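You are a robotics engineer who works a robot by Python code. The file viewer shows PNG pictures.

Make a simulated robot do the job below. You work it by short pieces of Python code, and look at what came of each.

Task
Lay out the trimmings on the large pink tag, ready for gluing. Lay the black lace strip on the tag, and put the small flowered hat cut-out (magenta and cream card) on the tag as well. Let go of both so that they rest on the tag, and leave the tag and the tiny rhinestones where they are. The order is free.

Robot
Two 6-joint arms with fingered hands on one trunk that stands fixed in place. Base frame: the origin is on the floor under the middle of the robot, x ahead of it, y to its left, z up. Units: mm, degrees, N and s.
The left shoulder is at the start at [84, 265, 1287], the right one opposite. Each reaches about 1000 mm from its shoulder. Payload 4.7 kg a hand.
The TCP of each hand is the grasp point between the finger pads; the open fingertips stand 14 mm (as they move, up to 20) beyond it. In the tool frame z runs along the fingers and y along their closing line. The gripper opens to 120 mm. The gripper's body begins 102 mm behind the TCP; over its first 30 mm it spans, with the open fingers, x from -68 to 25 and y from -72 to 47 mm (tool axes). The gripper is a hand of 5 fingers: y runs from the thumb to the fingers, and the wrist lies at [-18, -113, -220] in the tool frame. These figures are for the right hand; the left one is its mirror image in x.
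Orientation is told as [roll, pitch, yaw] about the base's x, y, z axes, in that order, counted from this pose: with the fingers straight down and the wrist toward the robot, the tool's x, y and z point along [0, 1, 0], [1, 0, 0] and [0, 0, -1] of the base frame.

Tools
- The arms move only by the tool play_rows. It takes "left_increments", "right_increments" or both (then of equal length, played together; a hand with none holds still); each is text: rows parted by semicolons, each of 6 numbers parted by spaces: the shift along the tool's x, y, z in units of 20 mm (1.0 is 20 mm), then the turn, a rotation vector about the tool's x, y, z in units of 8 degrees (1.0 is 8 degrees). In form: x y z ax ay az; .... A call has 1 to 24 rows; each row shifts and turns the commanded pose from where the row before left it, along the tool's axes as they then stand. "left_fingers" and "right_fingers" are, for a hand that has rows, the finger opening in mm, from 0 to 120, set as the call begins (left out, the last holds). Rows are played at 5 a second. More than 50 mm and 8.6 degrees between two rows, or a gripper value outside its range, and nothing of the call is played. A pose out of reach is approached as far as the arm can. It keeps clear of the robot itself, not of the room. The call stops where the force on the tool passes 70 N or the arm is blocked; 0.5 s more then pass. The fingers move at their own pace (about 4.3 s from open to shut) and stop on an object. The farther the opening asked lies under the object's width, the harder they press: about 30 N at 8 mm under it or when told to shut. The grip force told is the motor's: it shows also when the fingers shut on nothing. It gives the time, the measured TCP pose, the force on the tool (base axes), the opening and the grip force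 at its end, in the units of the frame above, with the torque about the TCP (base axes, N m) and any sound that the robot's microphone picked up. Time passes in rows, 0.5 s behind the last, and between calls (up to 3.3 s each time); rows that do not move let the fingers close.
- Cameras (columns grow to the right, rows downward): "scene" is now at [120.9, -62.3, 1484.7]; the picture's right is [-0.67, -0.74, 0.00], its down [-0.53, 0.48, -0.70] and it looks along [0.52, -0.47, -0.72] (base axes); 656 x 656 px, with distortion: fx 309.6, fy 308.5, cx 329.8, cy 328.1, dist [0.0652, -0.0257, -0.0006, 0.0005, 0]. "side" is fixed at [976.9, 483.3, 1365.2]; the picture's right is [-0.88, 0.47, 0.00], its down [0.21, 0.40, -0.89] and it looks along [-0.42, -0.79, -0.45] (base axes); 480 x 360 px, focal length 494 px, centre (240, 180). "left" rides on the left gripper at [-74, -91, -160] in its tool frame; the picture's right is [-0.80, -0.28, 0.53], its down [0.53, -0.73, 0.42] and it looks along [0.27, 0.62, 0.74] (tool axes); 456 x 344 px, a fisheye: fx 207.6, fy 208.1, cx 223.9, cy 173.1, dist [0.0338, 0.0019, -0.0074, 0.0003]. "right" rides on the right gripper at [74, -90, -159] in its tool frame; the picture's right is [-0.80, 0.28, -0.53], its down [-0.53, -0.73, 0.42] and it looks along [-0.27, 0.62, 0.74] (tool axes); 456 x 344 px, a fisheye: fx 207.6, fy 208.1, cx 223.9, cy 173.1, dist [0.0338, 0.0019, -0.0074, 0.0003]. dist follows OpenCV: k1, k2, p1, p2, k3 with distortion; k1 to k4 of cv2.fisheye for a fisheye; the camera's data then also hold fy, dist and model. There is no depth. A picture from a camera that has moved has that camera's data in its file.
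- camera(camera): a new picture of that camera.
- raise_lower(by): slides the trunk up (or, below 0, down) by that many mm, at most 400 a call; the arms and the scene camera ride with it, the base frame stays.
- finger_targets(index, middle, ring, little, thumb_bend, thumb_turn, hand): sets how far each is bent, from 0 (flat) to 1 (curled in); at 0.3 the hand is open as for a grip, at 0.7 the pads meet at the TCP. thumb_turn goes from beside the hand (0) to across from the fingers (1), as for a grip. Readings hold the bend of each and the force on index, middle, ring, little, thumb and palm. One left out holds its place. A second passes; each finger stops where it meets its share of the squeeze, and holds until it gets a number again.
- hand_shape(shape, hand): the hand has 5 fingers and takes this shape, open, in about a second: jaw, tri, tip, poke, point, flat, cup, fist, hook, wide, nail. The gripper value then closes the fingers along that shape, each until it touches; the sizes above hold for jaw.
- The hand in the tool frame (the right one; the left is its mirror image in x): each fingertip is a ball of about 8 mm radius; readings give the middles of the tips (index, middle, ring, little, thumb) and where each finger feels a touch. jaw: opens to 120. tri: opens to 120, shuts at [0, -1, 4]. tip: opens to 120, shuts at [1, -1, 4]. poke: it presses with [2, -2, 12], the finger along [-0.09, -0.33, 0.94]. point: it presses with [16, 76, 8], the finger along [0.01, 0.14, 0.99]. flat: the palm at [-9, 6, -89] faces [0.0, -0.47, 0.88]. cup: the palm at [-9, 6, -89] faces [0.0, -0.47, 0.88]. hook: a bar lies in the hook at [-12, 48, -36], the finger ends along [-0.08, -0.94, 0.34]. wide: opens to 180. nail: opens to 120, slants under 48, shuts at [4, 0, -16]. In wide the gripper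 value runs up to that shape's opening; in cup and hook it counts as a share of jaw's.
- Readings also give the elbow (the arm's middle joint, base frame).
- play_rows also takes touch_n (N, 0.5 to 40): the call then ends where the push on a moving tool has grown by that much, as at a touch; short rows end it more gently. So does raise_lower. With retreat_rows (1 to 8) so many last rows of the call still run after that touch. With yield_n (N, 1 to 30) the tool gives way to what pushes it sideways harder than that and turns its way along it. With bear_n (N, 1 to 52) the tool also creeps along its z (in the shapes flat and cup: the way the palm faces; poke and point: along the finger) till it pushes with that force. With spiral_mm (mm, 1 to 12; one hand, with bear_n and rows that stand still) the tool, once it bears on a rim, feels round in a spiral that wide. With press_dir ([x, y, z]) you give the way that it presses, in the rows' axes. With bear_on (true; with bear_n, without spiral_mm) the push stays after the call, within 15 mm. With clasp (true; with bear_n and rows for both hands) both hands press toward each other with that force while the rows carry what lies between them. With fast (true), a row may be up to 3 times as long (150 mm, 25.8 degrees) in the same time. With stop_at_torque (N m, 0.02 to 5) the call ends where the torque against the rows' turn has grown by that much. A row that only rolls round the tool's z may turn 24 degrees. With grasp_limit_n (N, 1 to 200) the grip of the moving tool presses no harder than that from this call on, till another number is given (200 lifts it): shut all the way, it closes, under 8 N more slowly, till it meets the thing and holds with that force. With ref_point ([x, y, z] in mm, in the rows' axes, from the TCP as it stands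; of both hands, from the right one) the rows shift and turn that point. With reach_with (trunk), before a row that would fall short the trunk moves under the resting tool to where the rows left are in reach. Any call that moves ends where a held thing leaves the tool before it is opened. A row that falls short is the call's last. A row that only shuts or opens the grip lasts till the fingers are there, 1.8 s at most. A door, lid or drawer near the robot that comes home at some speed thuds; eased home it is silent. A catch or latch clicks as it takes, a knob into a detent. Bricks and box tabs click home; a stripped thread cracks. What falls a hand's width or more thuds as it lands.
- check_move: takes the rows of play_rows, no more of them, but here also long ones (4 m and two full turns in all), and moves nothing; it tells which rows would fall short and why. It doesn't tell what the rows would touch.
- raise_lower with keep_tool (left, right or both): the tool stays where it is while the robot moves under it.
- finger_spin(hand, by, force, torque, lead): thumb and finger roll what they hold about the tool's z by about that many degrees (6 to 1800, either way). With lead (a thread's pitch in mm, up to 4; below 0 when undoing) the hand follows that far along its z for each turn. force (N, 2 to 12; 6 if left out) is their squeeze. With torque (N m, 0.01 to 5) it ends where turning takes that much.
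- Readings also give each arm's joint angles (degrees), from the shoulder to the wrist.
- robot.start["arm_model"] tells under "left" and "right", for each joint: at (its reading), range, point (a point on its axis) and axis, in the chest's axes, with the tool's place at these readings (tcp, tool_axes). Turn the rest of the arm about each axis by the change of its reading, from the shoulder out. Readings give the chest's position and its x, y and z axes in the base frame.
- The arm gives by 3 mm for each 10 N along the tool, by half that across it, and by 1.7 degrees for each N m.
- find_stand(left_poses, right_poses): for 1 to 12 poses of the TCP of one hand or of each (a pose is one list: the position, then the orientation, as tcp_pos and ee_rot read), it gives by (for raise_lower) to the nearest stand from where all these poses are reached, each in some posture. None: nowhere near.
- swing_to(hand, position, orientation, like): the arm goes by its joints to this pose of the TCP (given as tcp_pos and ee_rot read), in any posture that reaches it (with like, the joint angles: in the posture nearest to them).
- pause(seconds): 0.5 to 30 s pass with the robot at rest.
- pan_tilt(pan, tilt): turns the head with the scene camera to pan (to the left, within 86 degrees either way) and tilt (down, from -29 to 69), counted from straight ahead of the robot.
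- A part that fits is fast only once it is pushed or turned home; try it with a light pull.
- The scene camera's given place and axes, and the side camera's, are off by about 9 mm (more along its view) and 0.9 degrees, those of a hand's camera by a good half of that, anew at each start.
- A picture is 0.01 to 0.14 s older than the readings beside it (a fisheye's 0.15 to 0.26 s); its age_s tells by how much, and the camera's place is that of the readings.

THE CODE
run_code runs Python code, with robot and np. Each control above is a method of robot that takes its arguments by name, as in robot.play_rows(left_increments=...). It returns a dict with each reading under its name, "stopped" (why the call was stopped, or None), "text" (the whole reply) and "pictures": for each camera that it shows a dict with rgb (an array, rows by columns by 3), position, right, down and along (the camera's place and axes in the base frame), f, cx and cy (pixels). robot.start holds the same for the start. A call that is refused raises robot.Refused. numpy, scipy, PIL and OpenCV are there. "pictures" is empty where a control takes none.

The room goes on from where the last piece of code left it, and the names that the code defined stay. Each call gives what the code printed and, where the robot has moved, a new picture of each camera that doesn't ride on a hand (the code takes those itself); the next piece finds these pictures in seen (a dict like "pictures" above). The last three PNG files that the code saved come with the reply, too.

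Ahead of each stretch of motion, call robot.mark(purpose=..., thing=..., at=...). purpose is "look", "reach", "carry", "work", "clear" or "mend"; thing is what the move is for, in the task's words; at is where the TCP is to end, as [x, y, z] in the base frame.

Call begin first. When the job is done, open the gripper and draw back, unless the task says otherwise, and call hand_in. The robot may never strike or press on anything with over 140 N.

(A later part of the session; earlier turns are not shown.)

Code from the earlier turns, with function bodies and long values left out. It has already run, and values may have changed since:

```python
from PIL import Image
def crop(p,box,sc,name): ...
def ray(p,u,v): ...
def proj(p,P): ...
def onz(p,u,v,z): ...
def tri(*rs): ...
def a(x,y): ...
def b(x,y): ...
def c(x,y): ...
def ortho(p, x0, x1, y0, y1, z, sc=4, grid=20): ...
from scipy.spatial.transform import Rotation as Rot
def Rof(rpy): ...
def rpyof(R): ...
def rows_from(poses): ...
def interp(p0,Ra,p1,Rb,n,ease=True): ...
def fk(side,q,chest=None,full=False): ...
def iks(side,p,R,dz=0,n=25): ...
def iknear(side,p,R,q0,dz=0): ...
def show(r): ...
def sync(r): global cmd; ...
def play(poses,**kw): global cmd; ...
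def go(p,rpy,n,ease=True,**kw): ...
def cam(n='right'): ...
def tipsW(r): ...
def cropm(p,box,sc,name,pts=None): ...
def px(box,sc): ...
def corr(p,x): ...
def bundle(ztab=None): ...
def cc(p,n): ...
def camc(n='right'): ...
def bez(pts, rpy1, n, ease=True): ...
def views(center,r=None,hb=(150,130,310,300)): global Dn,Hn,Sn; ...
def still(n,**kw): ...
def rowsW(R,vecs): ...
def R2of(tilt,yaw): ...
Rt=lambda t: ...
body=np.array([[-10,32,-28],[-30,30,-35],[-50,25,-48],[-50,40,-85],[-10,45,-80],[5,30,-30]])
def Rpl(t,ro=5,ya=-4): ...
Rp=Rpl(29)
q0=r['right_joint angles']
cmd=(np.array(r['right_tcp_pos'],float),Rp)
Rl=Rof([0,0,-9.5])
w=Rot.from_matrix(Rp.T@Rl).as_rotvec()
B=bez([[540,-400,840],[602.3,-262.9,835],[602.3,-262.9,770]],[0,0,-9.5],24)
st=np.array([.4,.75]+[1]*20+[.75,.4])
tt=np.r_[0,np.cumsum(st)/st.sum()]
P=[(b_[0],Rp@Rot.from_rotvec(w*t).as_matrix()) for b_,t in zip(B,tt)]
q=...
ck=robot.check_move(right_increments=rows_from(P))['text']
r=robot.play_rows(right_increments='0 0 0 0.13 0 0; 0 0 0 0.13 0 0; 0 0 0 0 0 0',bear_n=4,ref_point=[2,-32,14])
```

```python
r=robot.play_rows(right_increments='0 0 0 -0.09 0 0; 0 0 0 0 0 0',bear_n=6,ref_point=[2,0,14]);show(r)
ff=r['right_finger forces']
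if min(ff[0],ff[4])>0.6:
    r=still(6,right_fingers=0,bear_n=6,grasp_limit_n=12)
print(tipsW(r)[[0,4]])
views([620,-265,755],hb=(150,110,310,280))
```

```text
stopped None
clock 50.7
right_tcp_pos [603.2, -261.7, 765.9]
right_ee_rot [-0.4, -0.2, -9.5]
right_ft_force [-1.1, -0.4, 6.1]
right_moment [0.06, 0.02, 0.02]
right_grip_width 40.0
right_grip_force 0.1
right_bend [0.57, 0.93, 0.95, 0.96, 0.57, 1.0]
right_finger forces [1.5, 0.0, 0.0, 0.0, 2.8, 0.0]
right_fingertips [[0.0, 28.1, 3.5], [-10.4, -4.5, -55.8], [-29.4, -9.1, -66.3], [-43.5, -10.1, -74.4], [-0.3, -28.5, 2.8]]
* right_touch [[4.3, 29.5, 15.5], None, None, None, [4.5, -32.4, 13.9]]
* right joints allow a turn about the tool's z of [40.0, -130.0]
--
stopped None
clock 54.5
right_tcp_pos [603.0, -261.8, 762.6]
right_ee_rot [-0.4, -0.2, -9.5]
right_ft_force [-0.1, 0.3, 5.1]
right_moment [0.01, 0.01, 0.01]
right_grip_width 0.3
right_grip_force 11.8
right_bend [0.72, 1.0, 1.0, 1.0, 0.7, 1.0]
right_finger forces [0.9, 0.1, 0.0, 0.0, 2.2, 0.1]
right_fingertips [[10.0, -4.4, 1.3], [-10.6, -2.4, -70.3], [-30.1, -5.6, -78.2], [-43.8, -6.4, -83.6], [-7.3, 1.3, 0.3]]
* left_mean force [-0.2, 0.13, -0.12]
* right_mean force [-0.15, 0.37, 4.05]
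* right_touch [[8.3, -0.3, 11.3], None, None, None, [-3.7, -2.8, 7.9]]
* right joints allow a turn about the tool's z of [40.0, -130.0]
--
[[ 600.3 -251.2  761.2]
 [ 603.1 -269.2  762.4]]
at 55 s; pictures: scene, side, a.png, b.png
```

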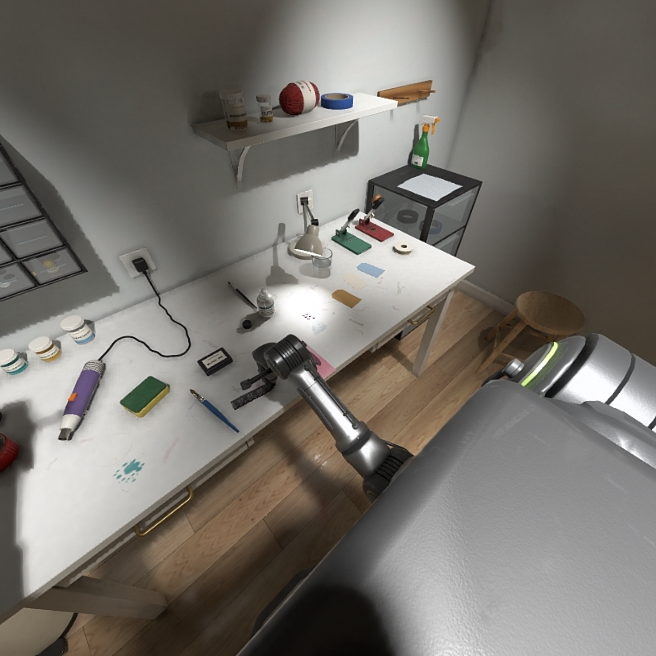

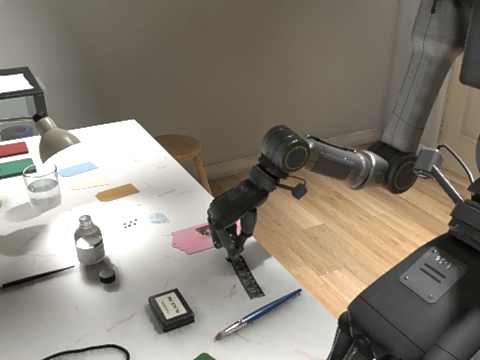

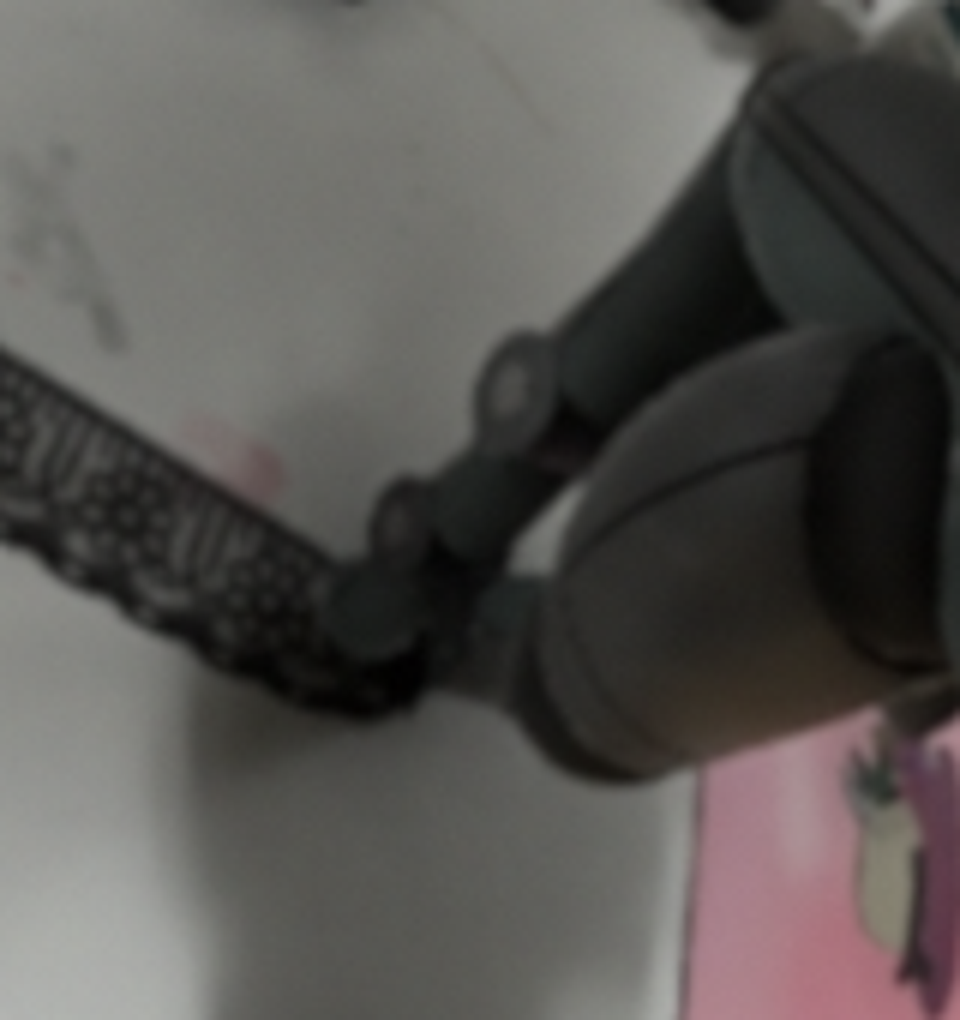

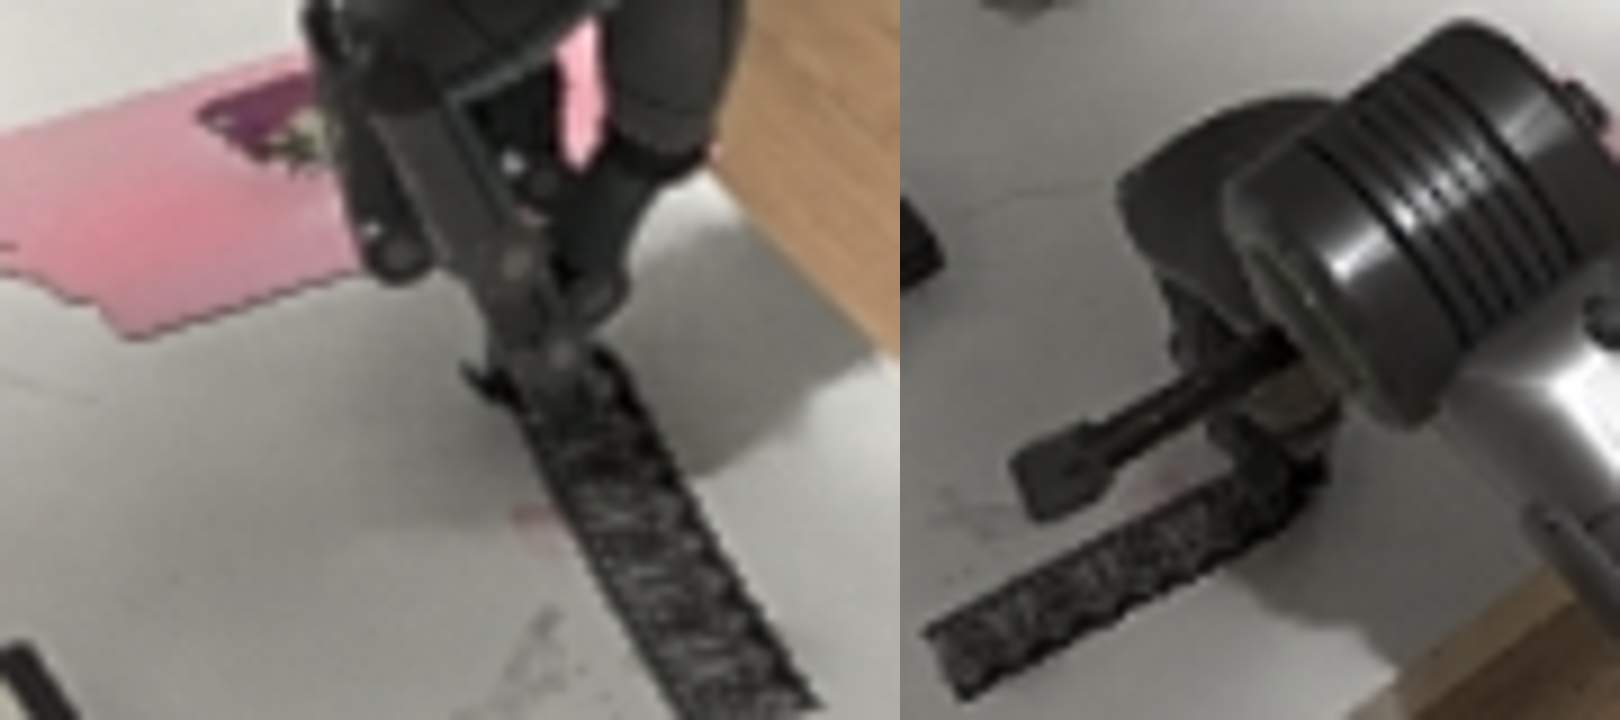

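```python
def avg(n,k=6):
    ps=[camc(n) for _ in range(k)];p=dict(ps[0]);p['rgb']=np.mean([q['rgb'] for q in ps],0).astype(np.uint8);return p
def gam(p,g=.5):
    q=dict(p);q['rgb']=(255*np.clip((p['rgb']/255.)*1.5,0,1)**g).astype(np.uint8);return q
def close_views(center,hb=(170,175,270,255)):
    global Ha,Sa,Da
    Ha,Sa,Da=avg('right'),avg('scene',3),avg('side',3)
    cropm(gam(Ha),hb,int(1100/(hb[2]-hb[0])),'a.png')
    u,v=proj(Da,center)[0].astype(int);i1=cropm(gam(Da,.6),(u-45,v-45,u+45,v+45),9,None)
    u,v=proj(Sa,center)[0].astype(int);i2=cropm(gam(Sa,.6),(u-45,v-45,u+45,v+45),9,None)
    Image.fromarray(np.hstack([i1,i2])).save('b.png')
close_views([603,-255,760])
Image.fromarray(np.hstack([ortho(p,500,750,-340,-80,750.5,2.5,20) for p in (Sa,Da,Ha)])).save('c.png')
```

```text
at 55 s; pictures: a.png, b.png, c.png
```

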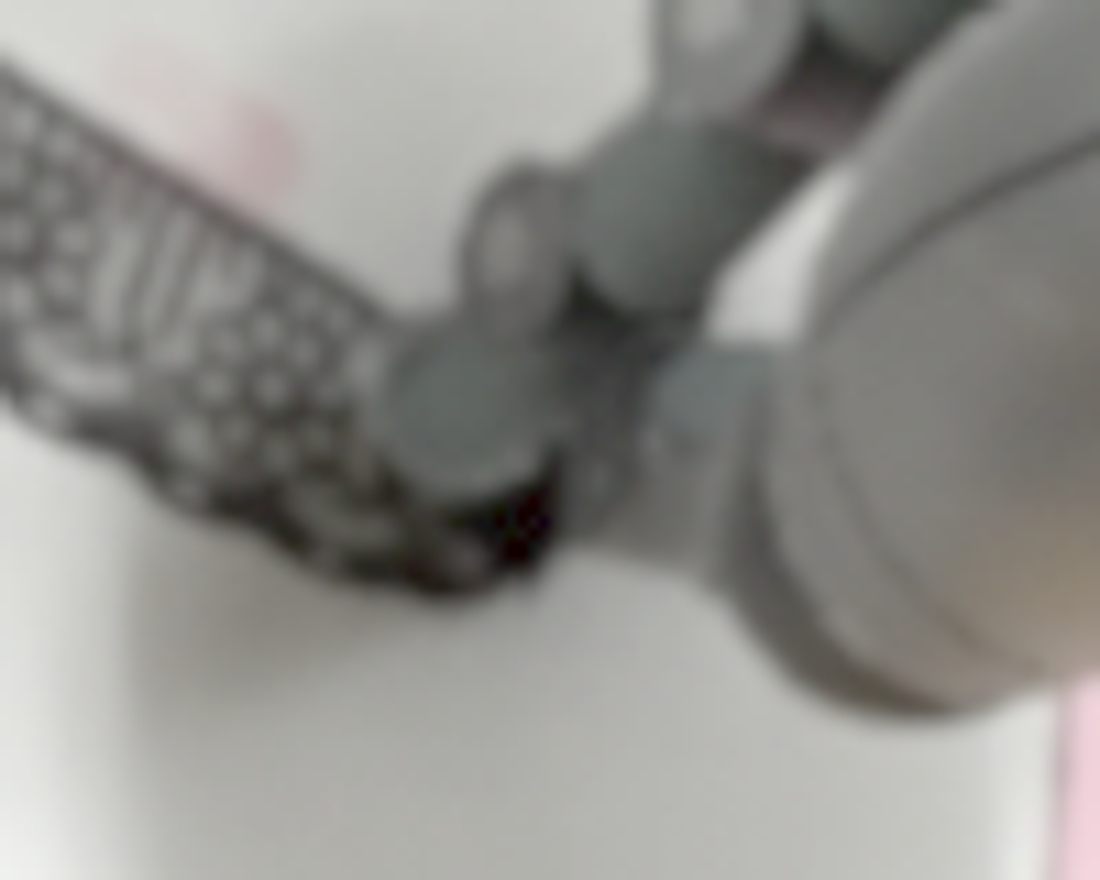

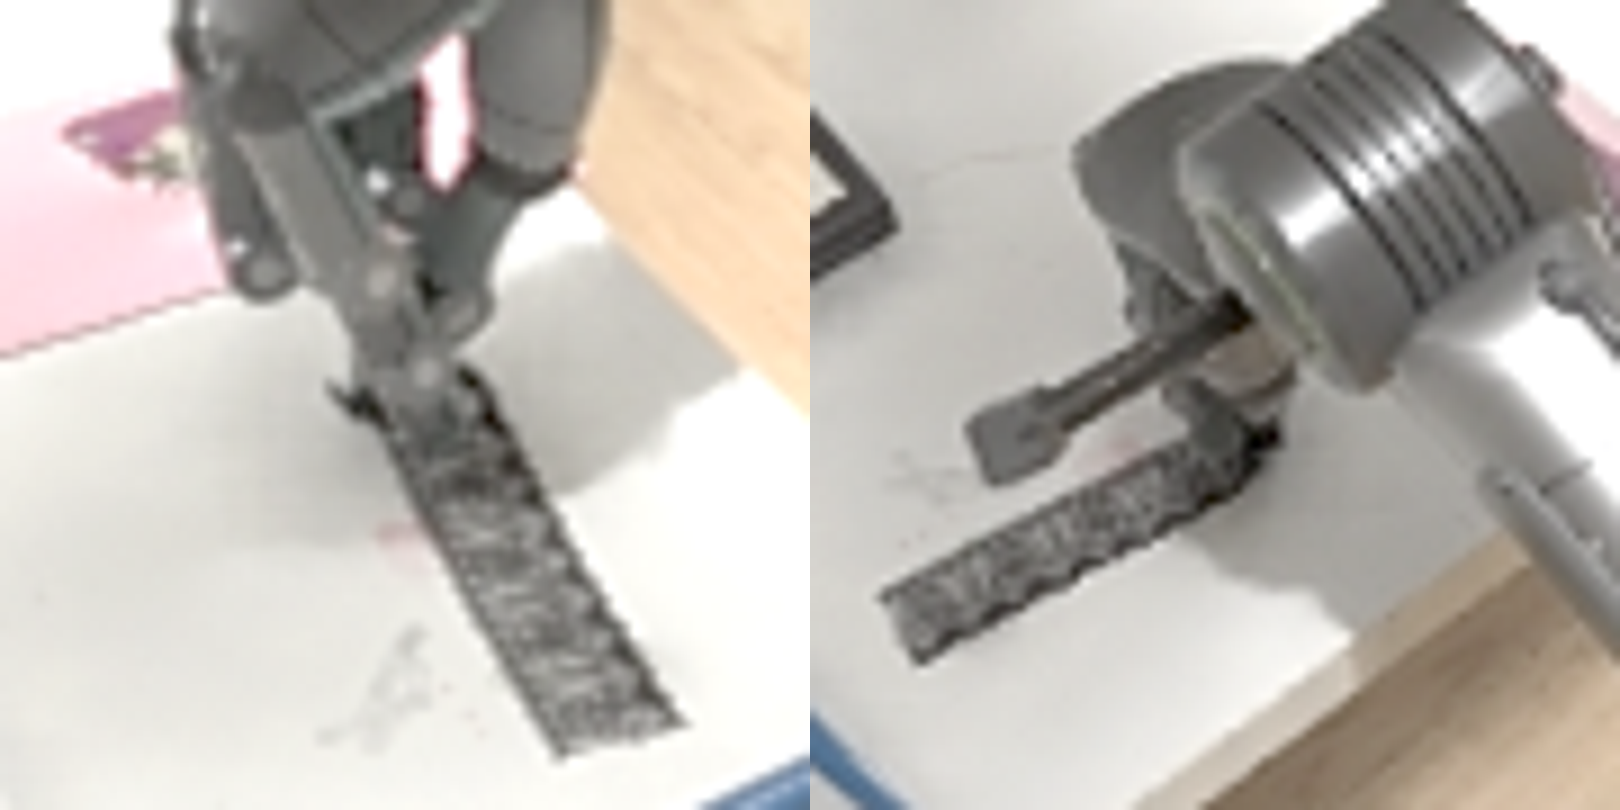

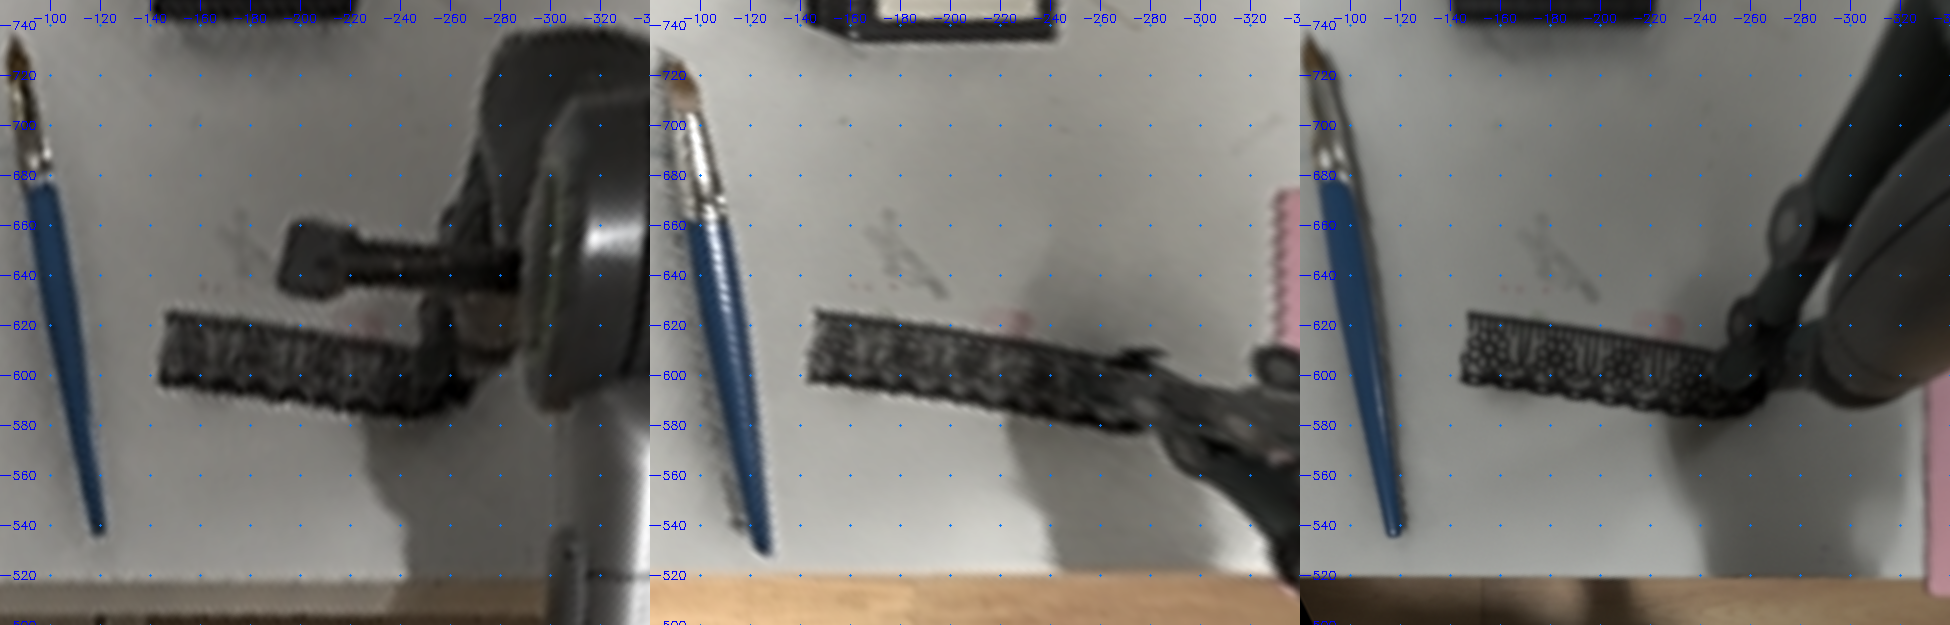

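```python
robot.mark(purpose='mend',thing='black lace strip',at=[603,-262,766])
r=still(3,right_fingers=13,bear_n=4,grasp_limit_n=4)
print(tipsW(r)[[0,4]])
close_views([620,-262,760])
Image.fromarray(np.hstack([ortho(p,500,750,-340,-80,750.5,2.5,20) for p in (Sa,Da,Ha)])).save('c.png')
```

```text
stopped None
clock 56.5
right_tcp_pos [603.5, -262.3, 762.4]
right_ee_rot [-0.4, -0.2, -9.5]
right_ft_force [0.4, 0.3, 2.8]
right_moment [-0.02, -0.03, -0.02]
right_grip_width 13.1
right_grip_force 3.9
right_bend [0.68, 0.98, 0.99, 1.0, 0.67, 1.0]
right_finger forces [1.5, 0.0, 0.0, 0.0, 1.0, 0.0]
right_fingertips [[0.5, 12.2, 4.4], [-10.1, -4.2, -65.3], [-29.0, -7.6, -73.3], [-42.4, -7.5, -80.2], [1.1, -10.1, 2.0]]
* left_mean force [0.15, 0.15, -0.05]
* right_mean force [-0.27, 0.03, 4.56]
* right_touch [[3.9, 13.3, 13.3], None, None, None, [3.9, -13.9, 13.9]]
* right joints allow a turn about the tool's z of [40.0, -130.0]
--
[[ 615.6 -263.9  758. ]
 [ 593.7 -259.6  760.4]]
at 57 s; pictures: scene, side, a.png, b.png, c.png
```

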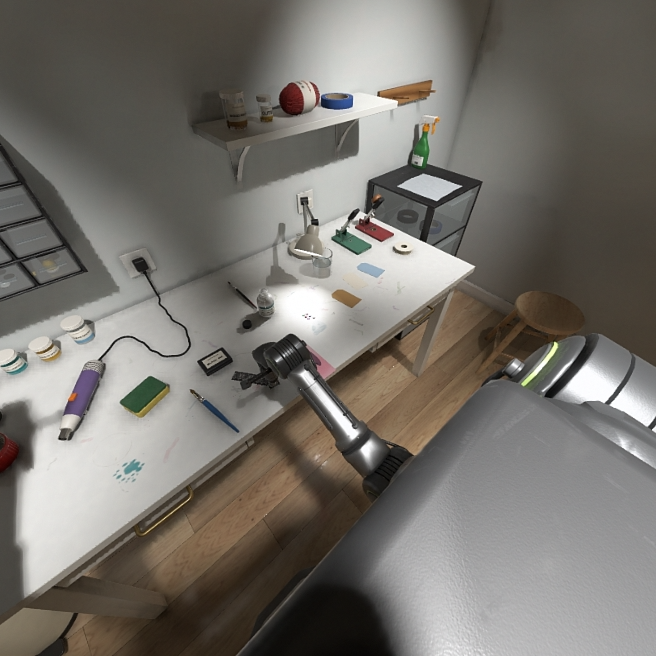

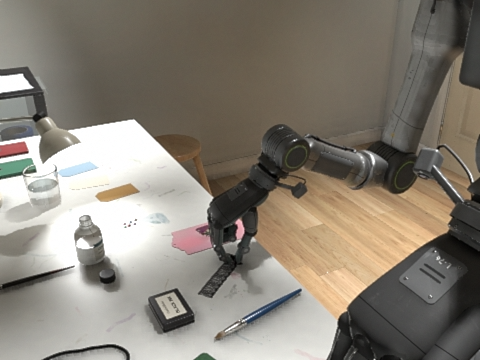

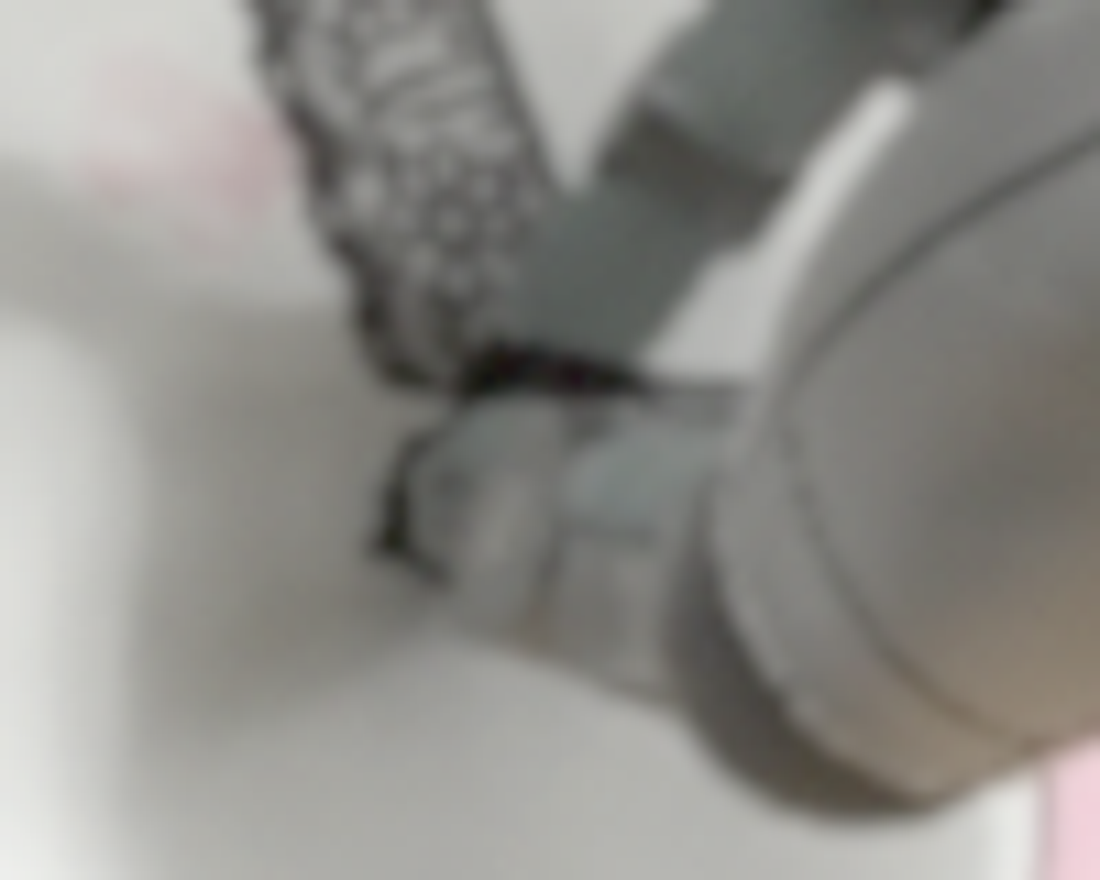

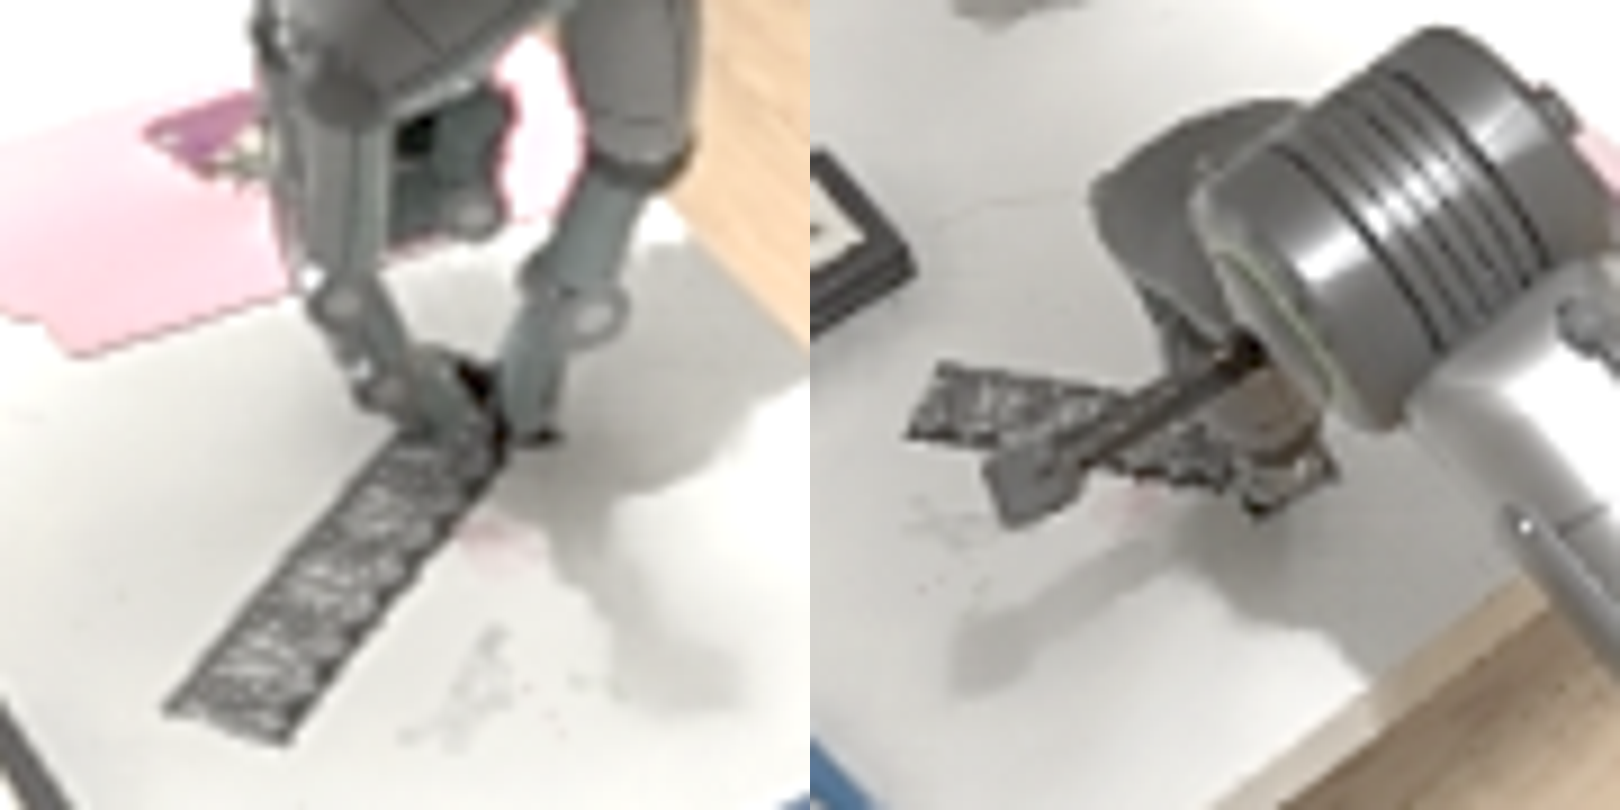

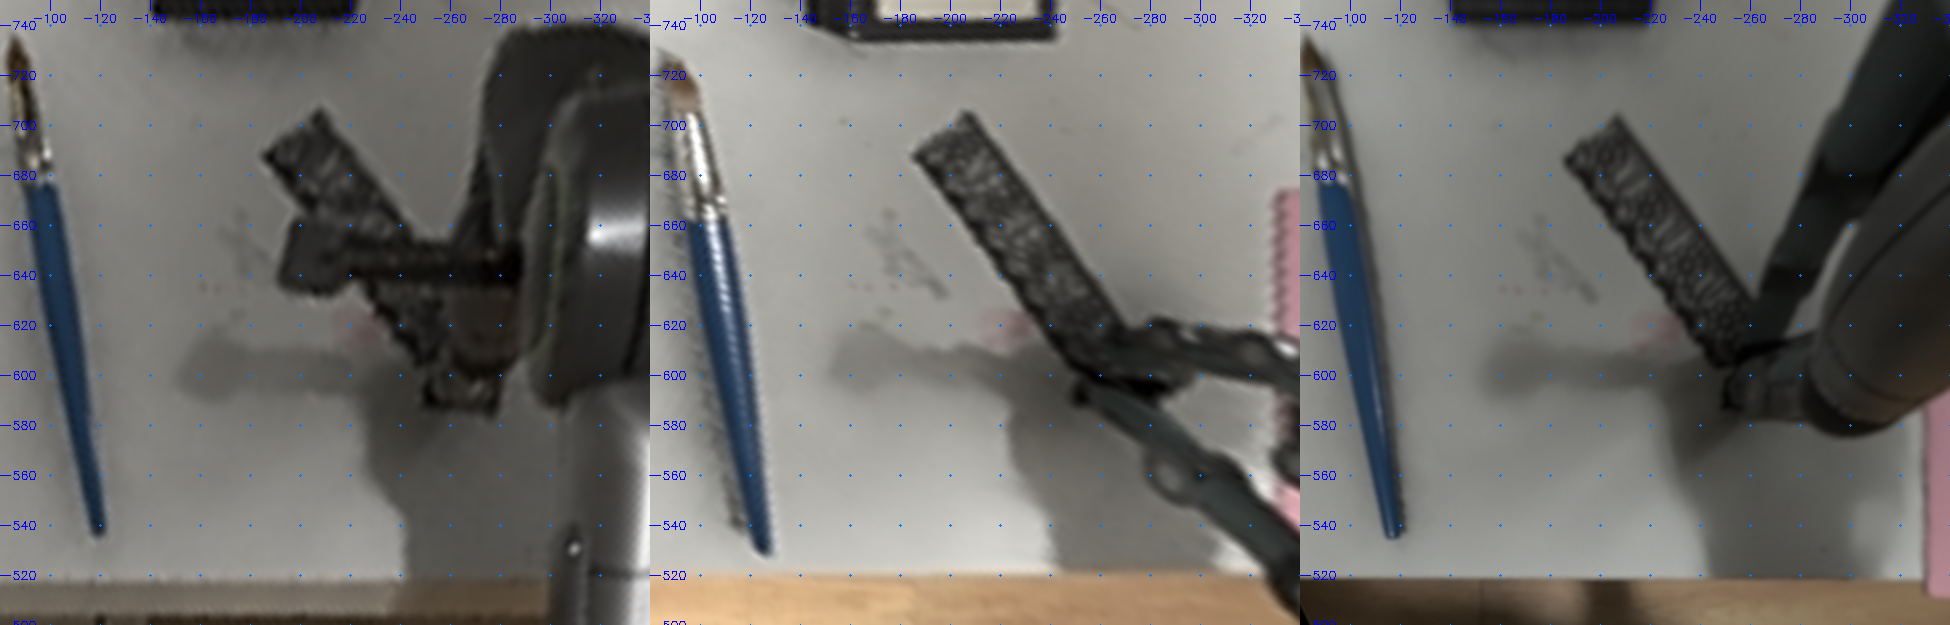

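```python
r=still(4,right_fingers=0,bear_n=2,grasp_limit_n=5)
print(tipsW(r)[[0,4]])
close_views([620,-262,760])
```

```text
stopped None
clock 57.8
right_tcp_pos [603.6, -262.6, 763.6]
right_ee_rot [-0.4, -0.2, -9.5]
right_ft_force [1.0, -1.5, 2.0]
right_moment [-0.02, -0.03, -0.01]
right_grip_width 9.9
right_grip_force 5.2
right_bend [0.7, 0.99, 1.0, 1.0, 0.68, 1.0]
right_finger forces [2.2, 0.0, 0.0, 0.0, 0.0, 0.1]
right_fingertips [[1.2, 9.9, 2.7], [-9.5, -3.0, -67.4], [-29.9, -6.2, -76.0], [-42.9, -8.2, -82.1], [0.8, -7.1, 1.6]]
* left_mean force [-0.13, -0.12, 0.06]
* right_mean force [0.29, 0.06, 2.28]
* right_touch [[5.0, 12.2, 14.0], None, None, None, None]
* right joints allow a turn about the tool's z of [40.0, -130.0]
--
[[ 613.6 -263.1  760.9]
 [ 596.7 -260.7  762. ]]
at 67 s; pictures: scene, side, a.png, b.png
```

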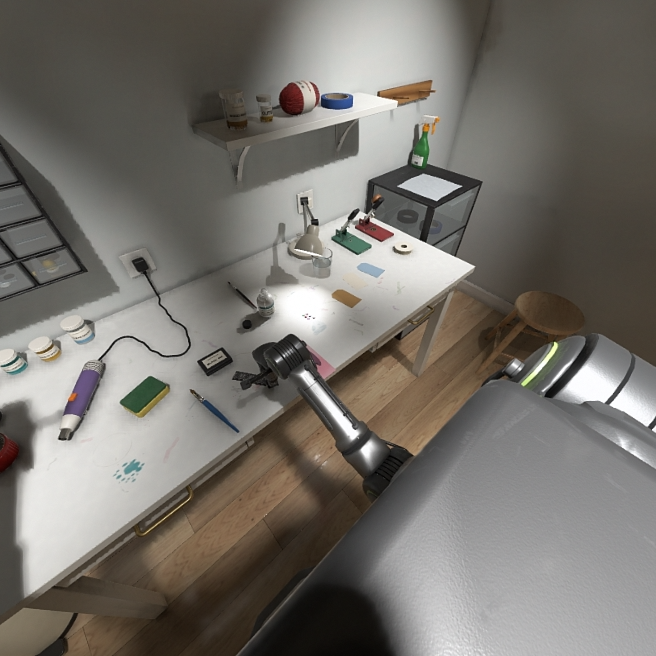

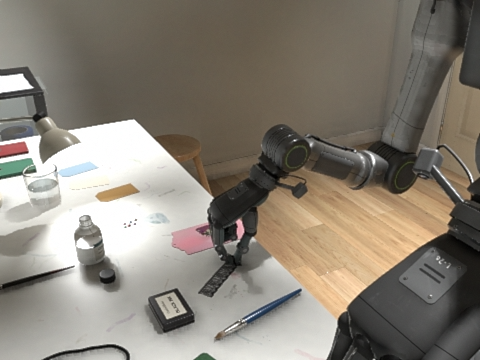

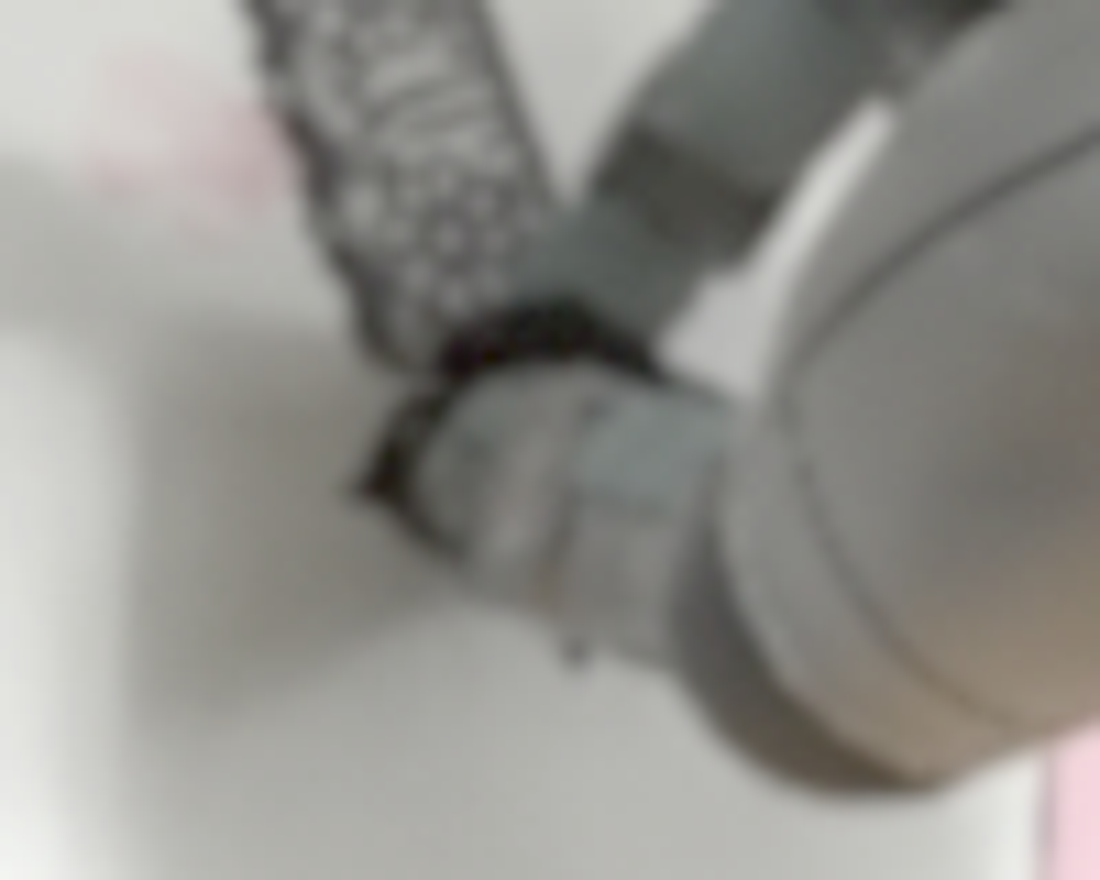

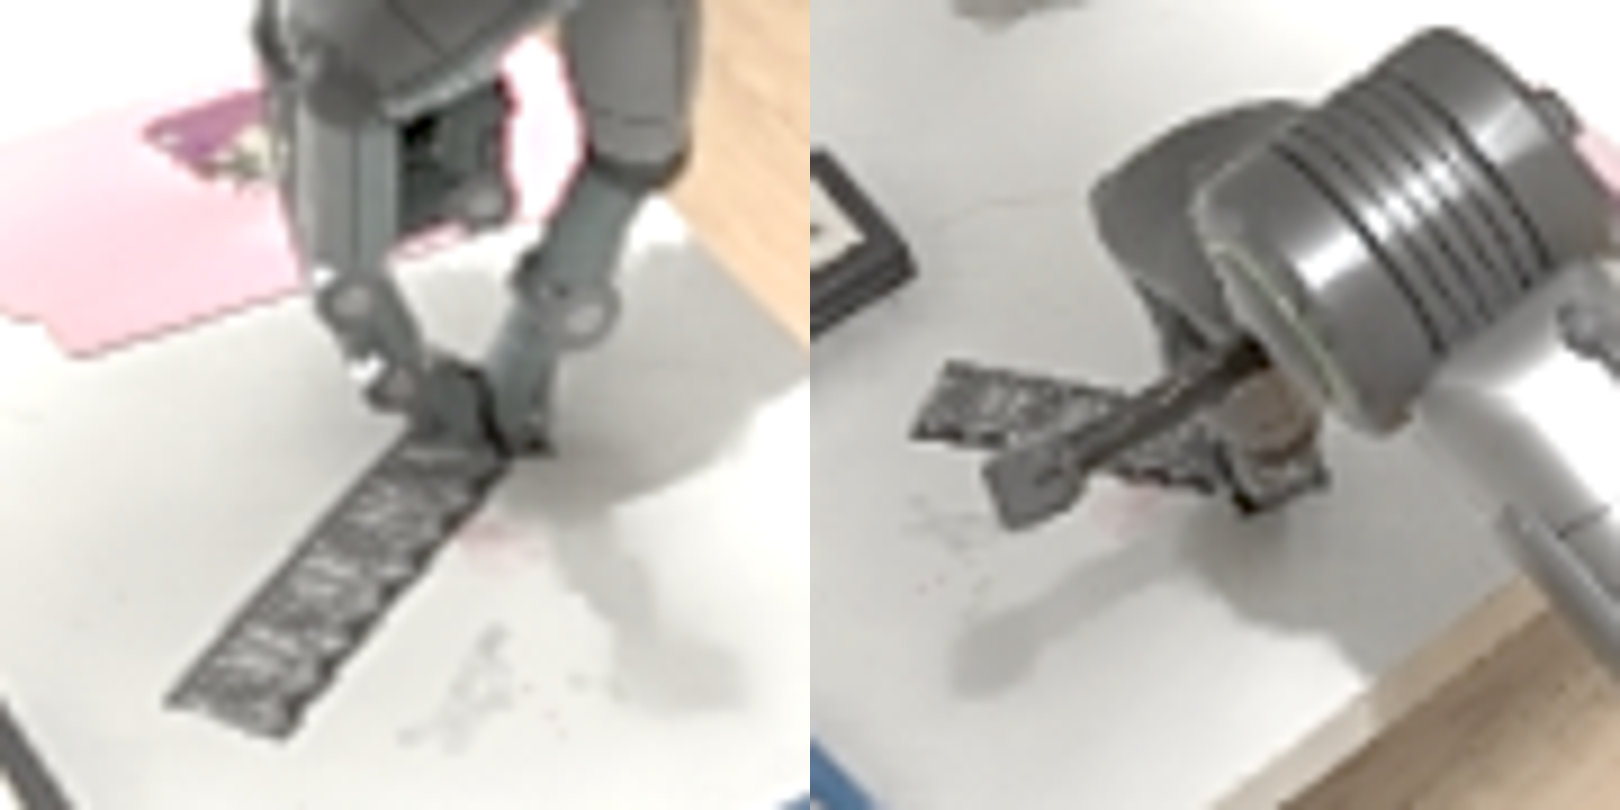

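```python
def close_views(center,hb=(170,175,270,255),w=45):
    global Ha,Sa,Da
    Ha,Sa,Da=camc('right'),camc('scene'),camc('side')
    cropm(gam(Ha,.6),hb,int(1100/(hb[2]-hb[0])),'a.png')
    u,v=proj(Da,center)[0].astype(int);i1=cropm(gam(Da,.8),(u-w,v-w,u+w,v+w),int(405/w),None)
    u,v=proj(Sa,center)[0].astype(int);i2=cropm(gam(Sa,.8),(u-w,v-w,u+w,v+w),int(405/w),None)
    Image.fromarray(np.hstack([i1,i2])).save('b.png')
sync(r)
robot.mark(purpose='carry',thing='black lace strip',at=[550,-353,767])
r=play(bez([cmd[0]+[0,0,25],cmd[0]+[-5,-8,55]],[0,0,-14],7))
print(tipsW(r)[[0,4]])
close_views([620,-262,785],hb=(130,110,300,260),w=55)
```

```text
stopped None
clock 69.5
right_tcp_pos [597.3, -269.5, 817.9]
right_ee_rot [0.0, 0.0, -13.8]
right_ft_force [-0.8, 0.0, 0.2]
right_moment [0.0, 0.0, 0.0]
right_grip_width 9.8
right_grip_force 4.9
right_bend [0.7, 1.0, 1.0, 1.0, 0.68, 1.0]
right_finger forces [0.0, 0.1, 0.0, 0.0, 0.0, 0.0]
right_fingertips [[1.2, 9.9, 2.7], [-9.9, -3.4, -68.2], [-29.9, -6.2, -76.0], [-42.9, -8.2, -82.1], [0.8, -7.1, 1.6]]
* right joints allow a turn about the tool's z of [70.0, -120.0]
--
[[ 607.2 -270.7  815.2]
 [ 590.6 -267.   816.3]]
at 72 s; pictures: scene, side, a.png, b.png
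```

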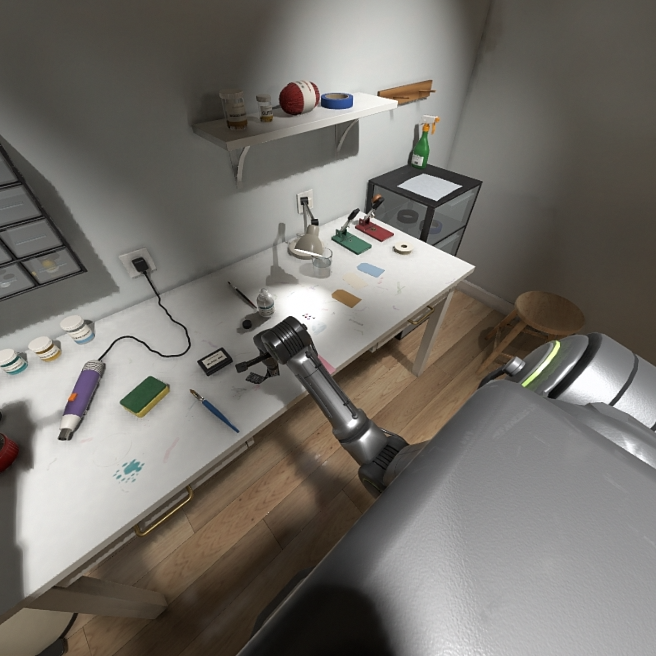

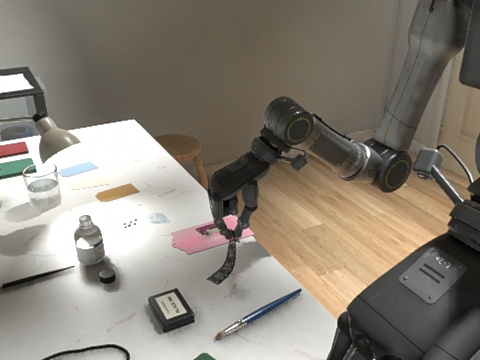

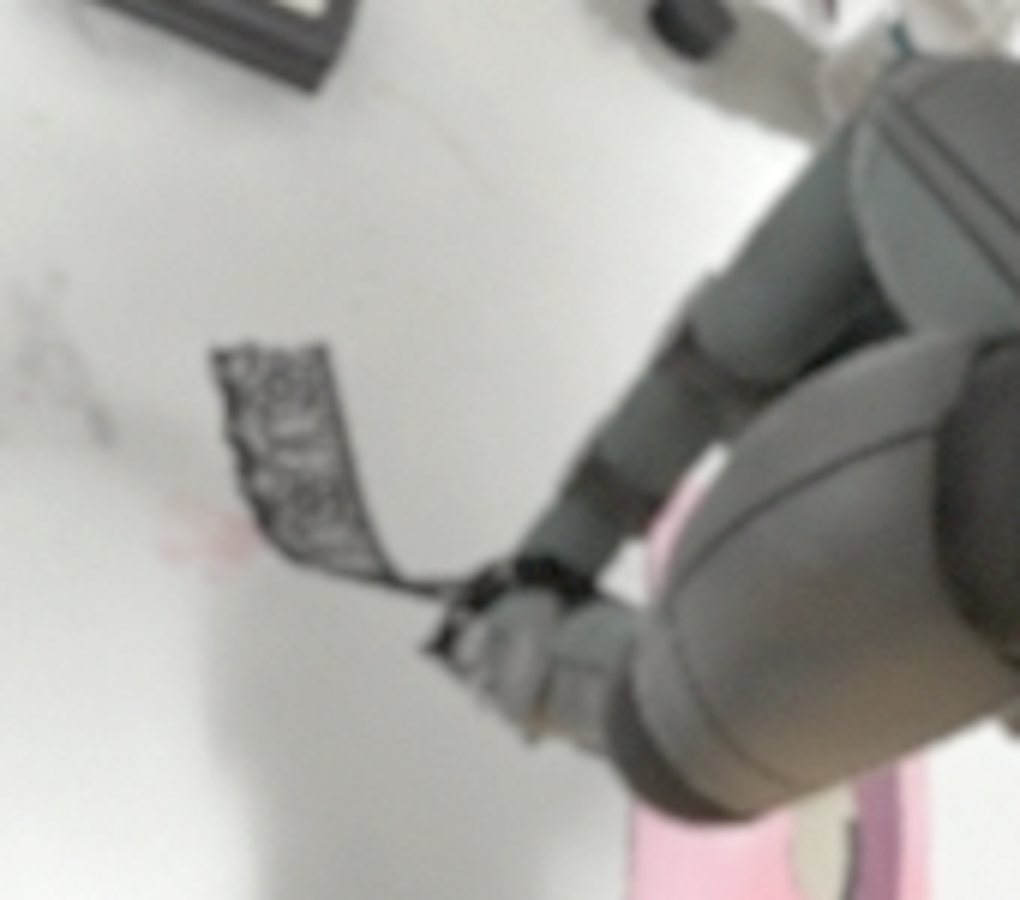

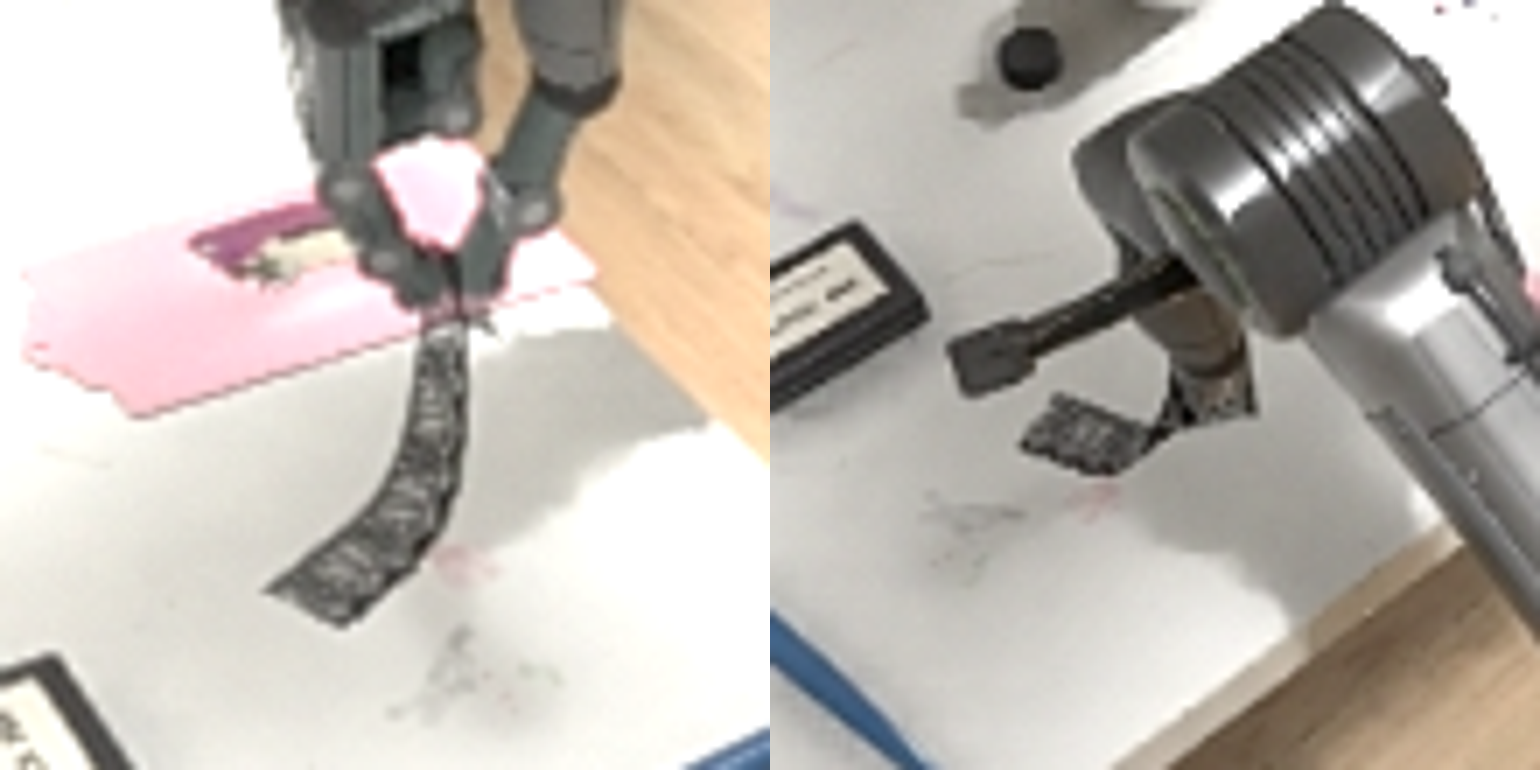

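```python
sync(r)
P=bez([[612,-258,885],[635,-290,897],[655,-355,893]],[0,0,-42],11)
q=r['right_joint angles']
for p,R in P[::3]+[P[-1]]+[(np.array([548,-353,767]),Rof([0,0,-46]))]:
    q,cst,el=iknear('right',p,R,q);print(p,q,round(cst,1),el)
ck=robot.check_move(right_increments=rows_from(P+[(np.array([548,-353,767]),Rof([0,0,-46]))]))['text'];print(ck)
if ck.startswith('every'):
    r=play(P)
    close_views([655,-353,810],hb=(110,120,280,270),w=55)
```

```text
[ 597.3 -269.5  817.9] [ 13.3   3.2   0.  113.3  -7.2 -90.5  15.7] 0.0 [ 200.9 -285.7  873.4]
[ 608.  -268.1  854.4] [ 17.5   2.4   0.  114.7 -11.9 -97.2  20.1] 0.0 [ 231.  -276.7  883.5]
[ 627.8 -289.2  885.6] [  22.7    4.9    0.   113.1  -15.2 -103.3   28.1] 0.0 [ 268.5 -290.5  900.4]
[ 647.4 -332.2  893.7] [  25.6   10.4    0.   108.7  -14.3 -105.4   36.9] 0.0 [ 291.1 -327.4  916.6]
[ 655. -355.  893.] [  26.3   13.1    0.   106.4  -13.1 -105.4   40.5] 0.0 [ 297.  -346.4  923.8]
[ 548 -353  767] [  6.8   5.    0.  111.5 -21.8 -91.9  42.7] 0.0 [ 153.8 -302.4  862.8]
every row is in reach
right fingertips at the last pose, as now bent (base frame): [[556.0, -359.0, 764.0], [539.0, -358.0, 835.0], [523.0, -370.0, 843.0], [512.0, -377.0, 849.0], [544.0, -347.0, 765.0]]
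stopped None
clock 79.5
right_tcp_pos [654.9, -357.2, 891.1]
right_ee_rot [0.1, 0.4, -42.1]
right_ft_force [-0.3, 0.2, 0.6]
right_moment [0.04, 0.01, -0.01]
right_grip_width 9.8
right_grip_force 4.8
right_bend [0.7, 1.0, 1.0, 1.0, 0.68, 1.0]
right_finger forces [0.0, 0.0, 0.0, 0.0, 0.1, 0.1]
right_fingertips [[1.2, 9.9, 2.7], [-9.9, -3.4, -68.2], [-29.9, -6.2, -76.0], [-42.9, -8.2, -82.1], [0.8, -7.1, 1.6]]
* right joints allow a turn about the tool's z of [20.0, -150.0]
--
at 82 s; pictures: scene, side, a.png, b.png
```

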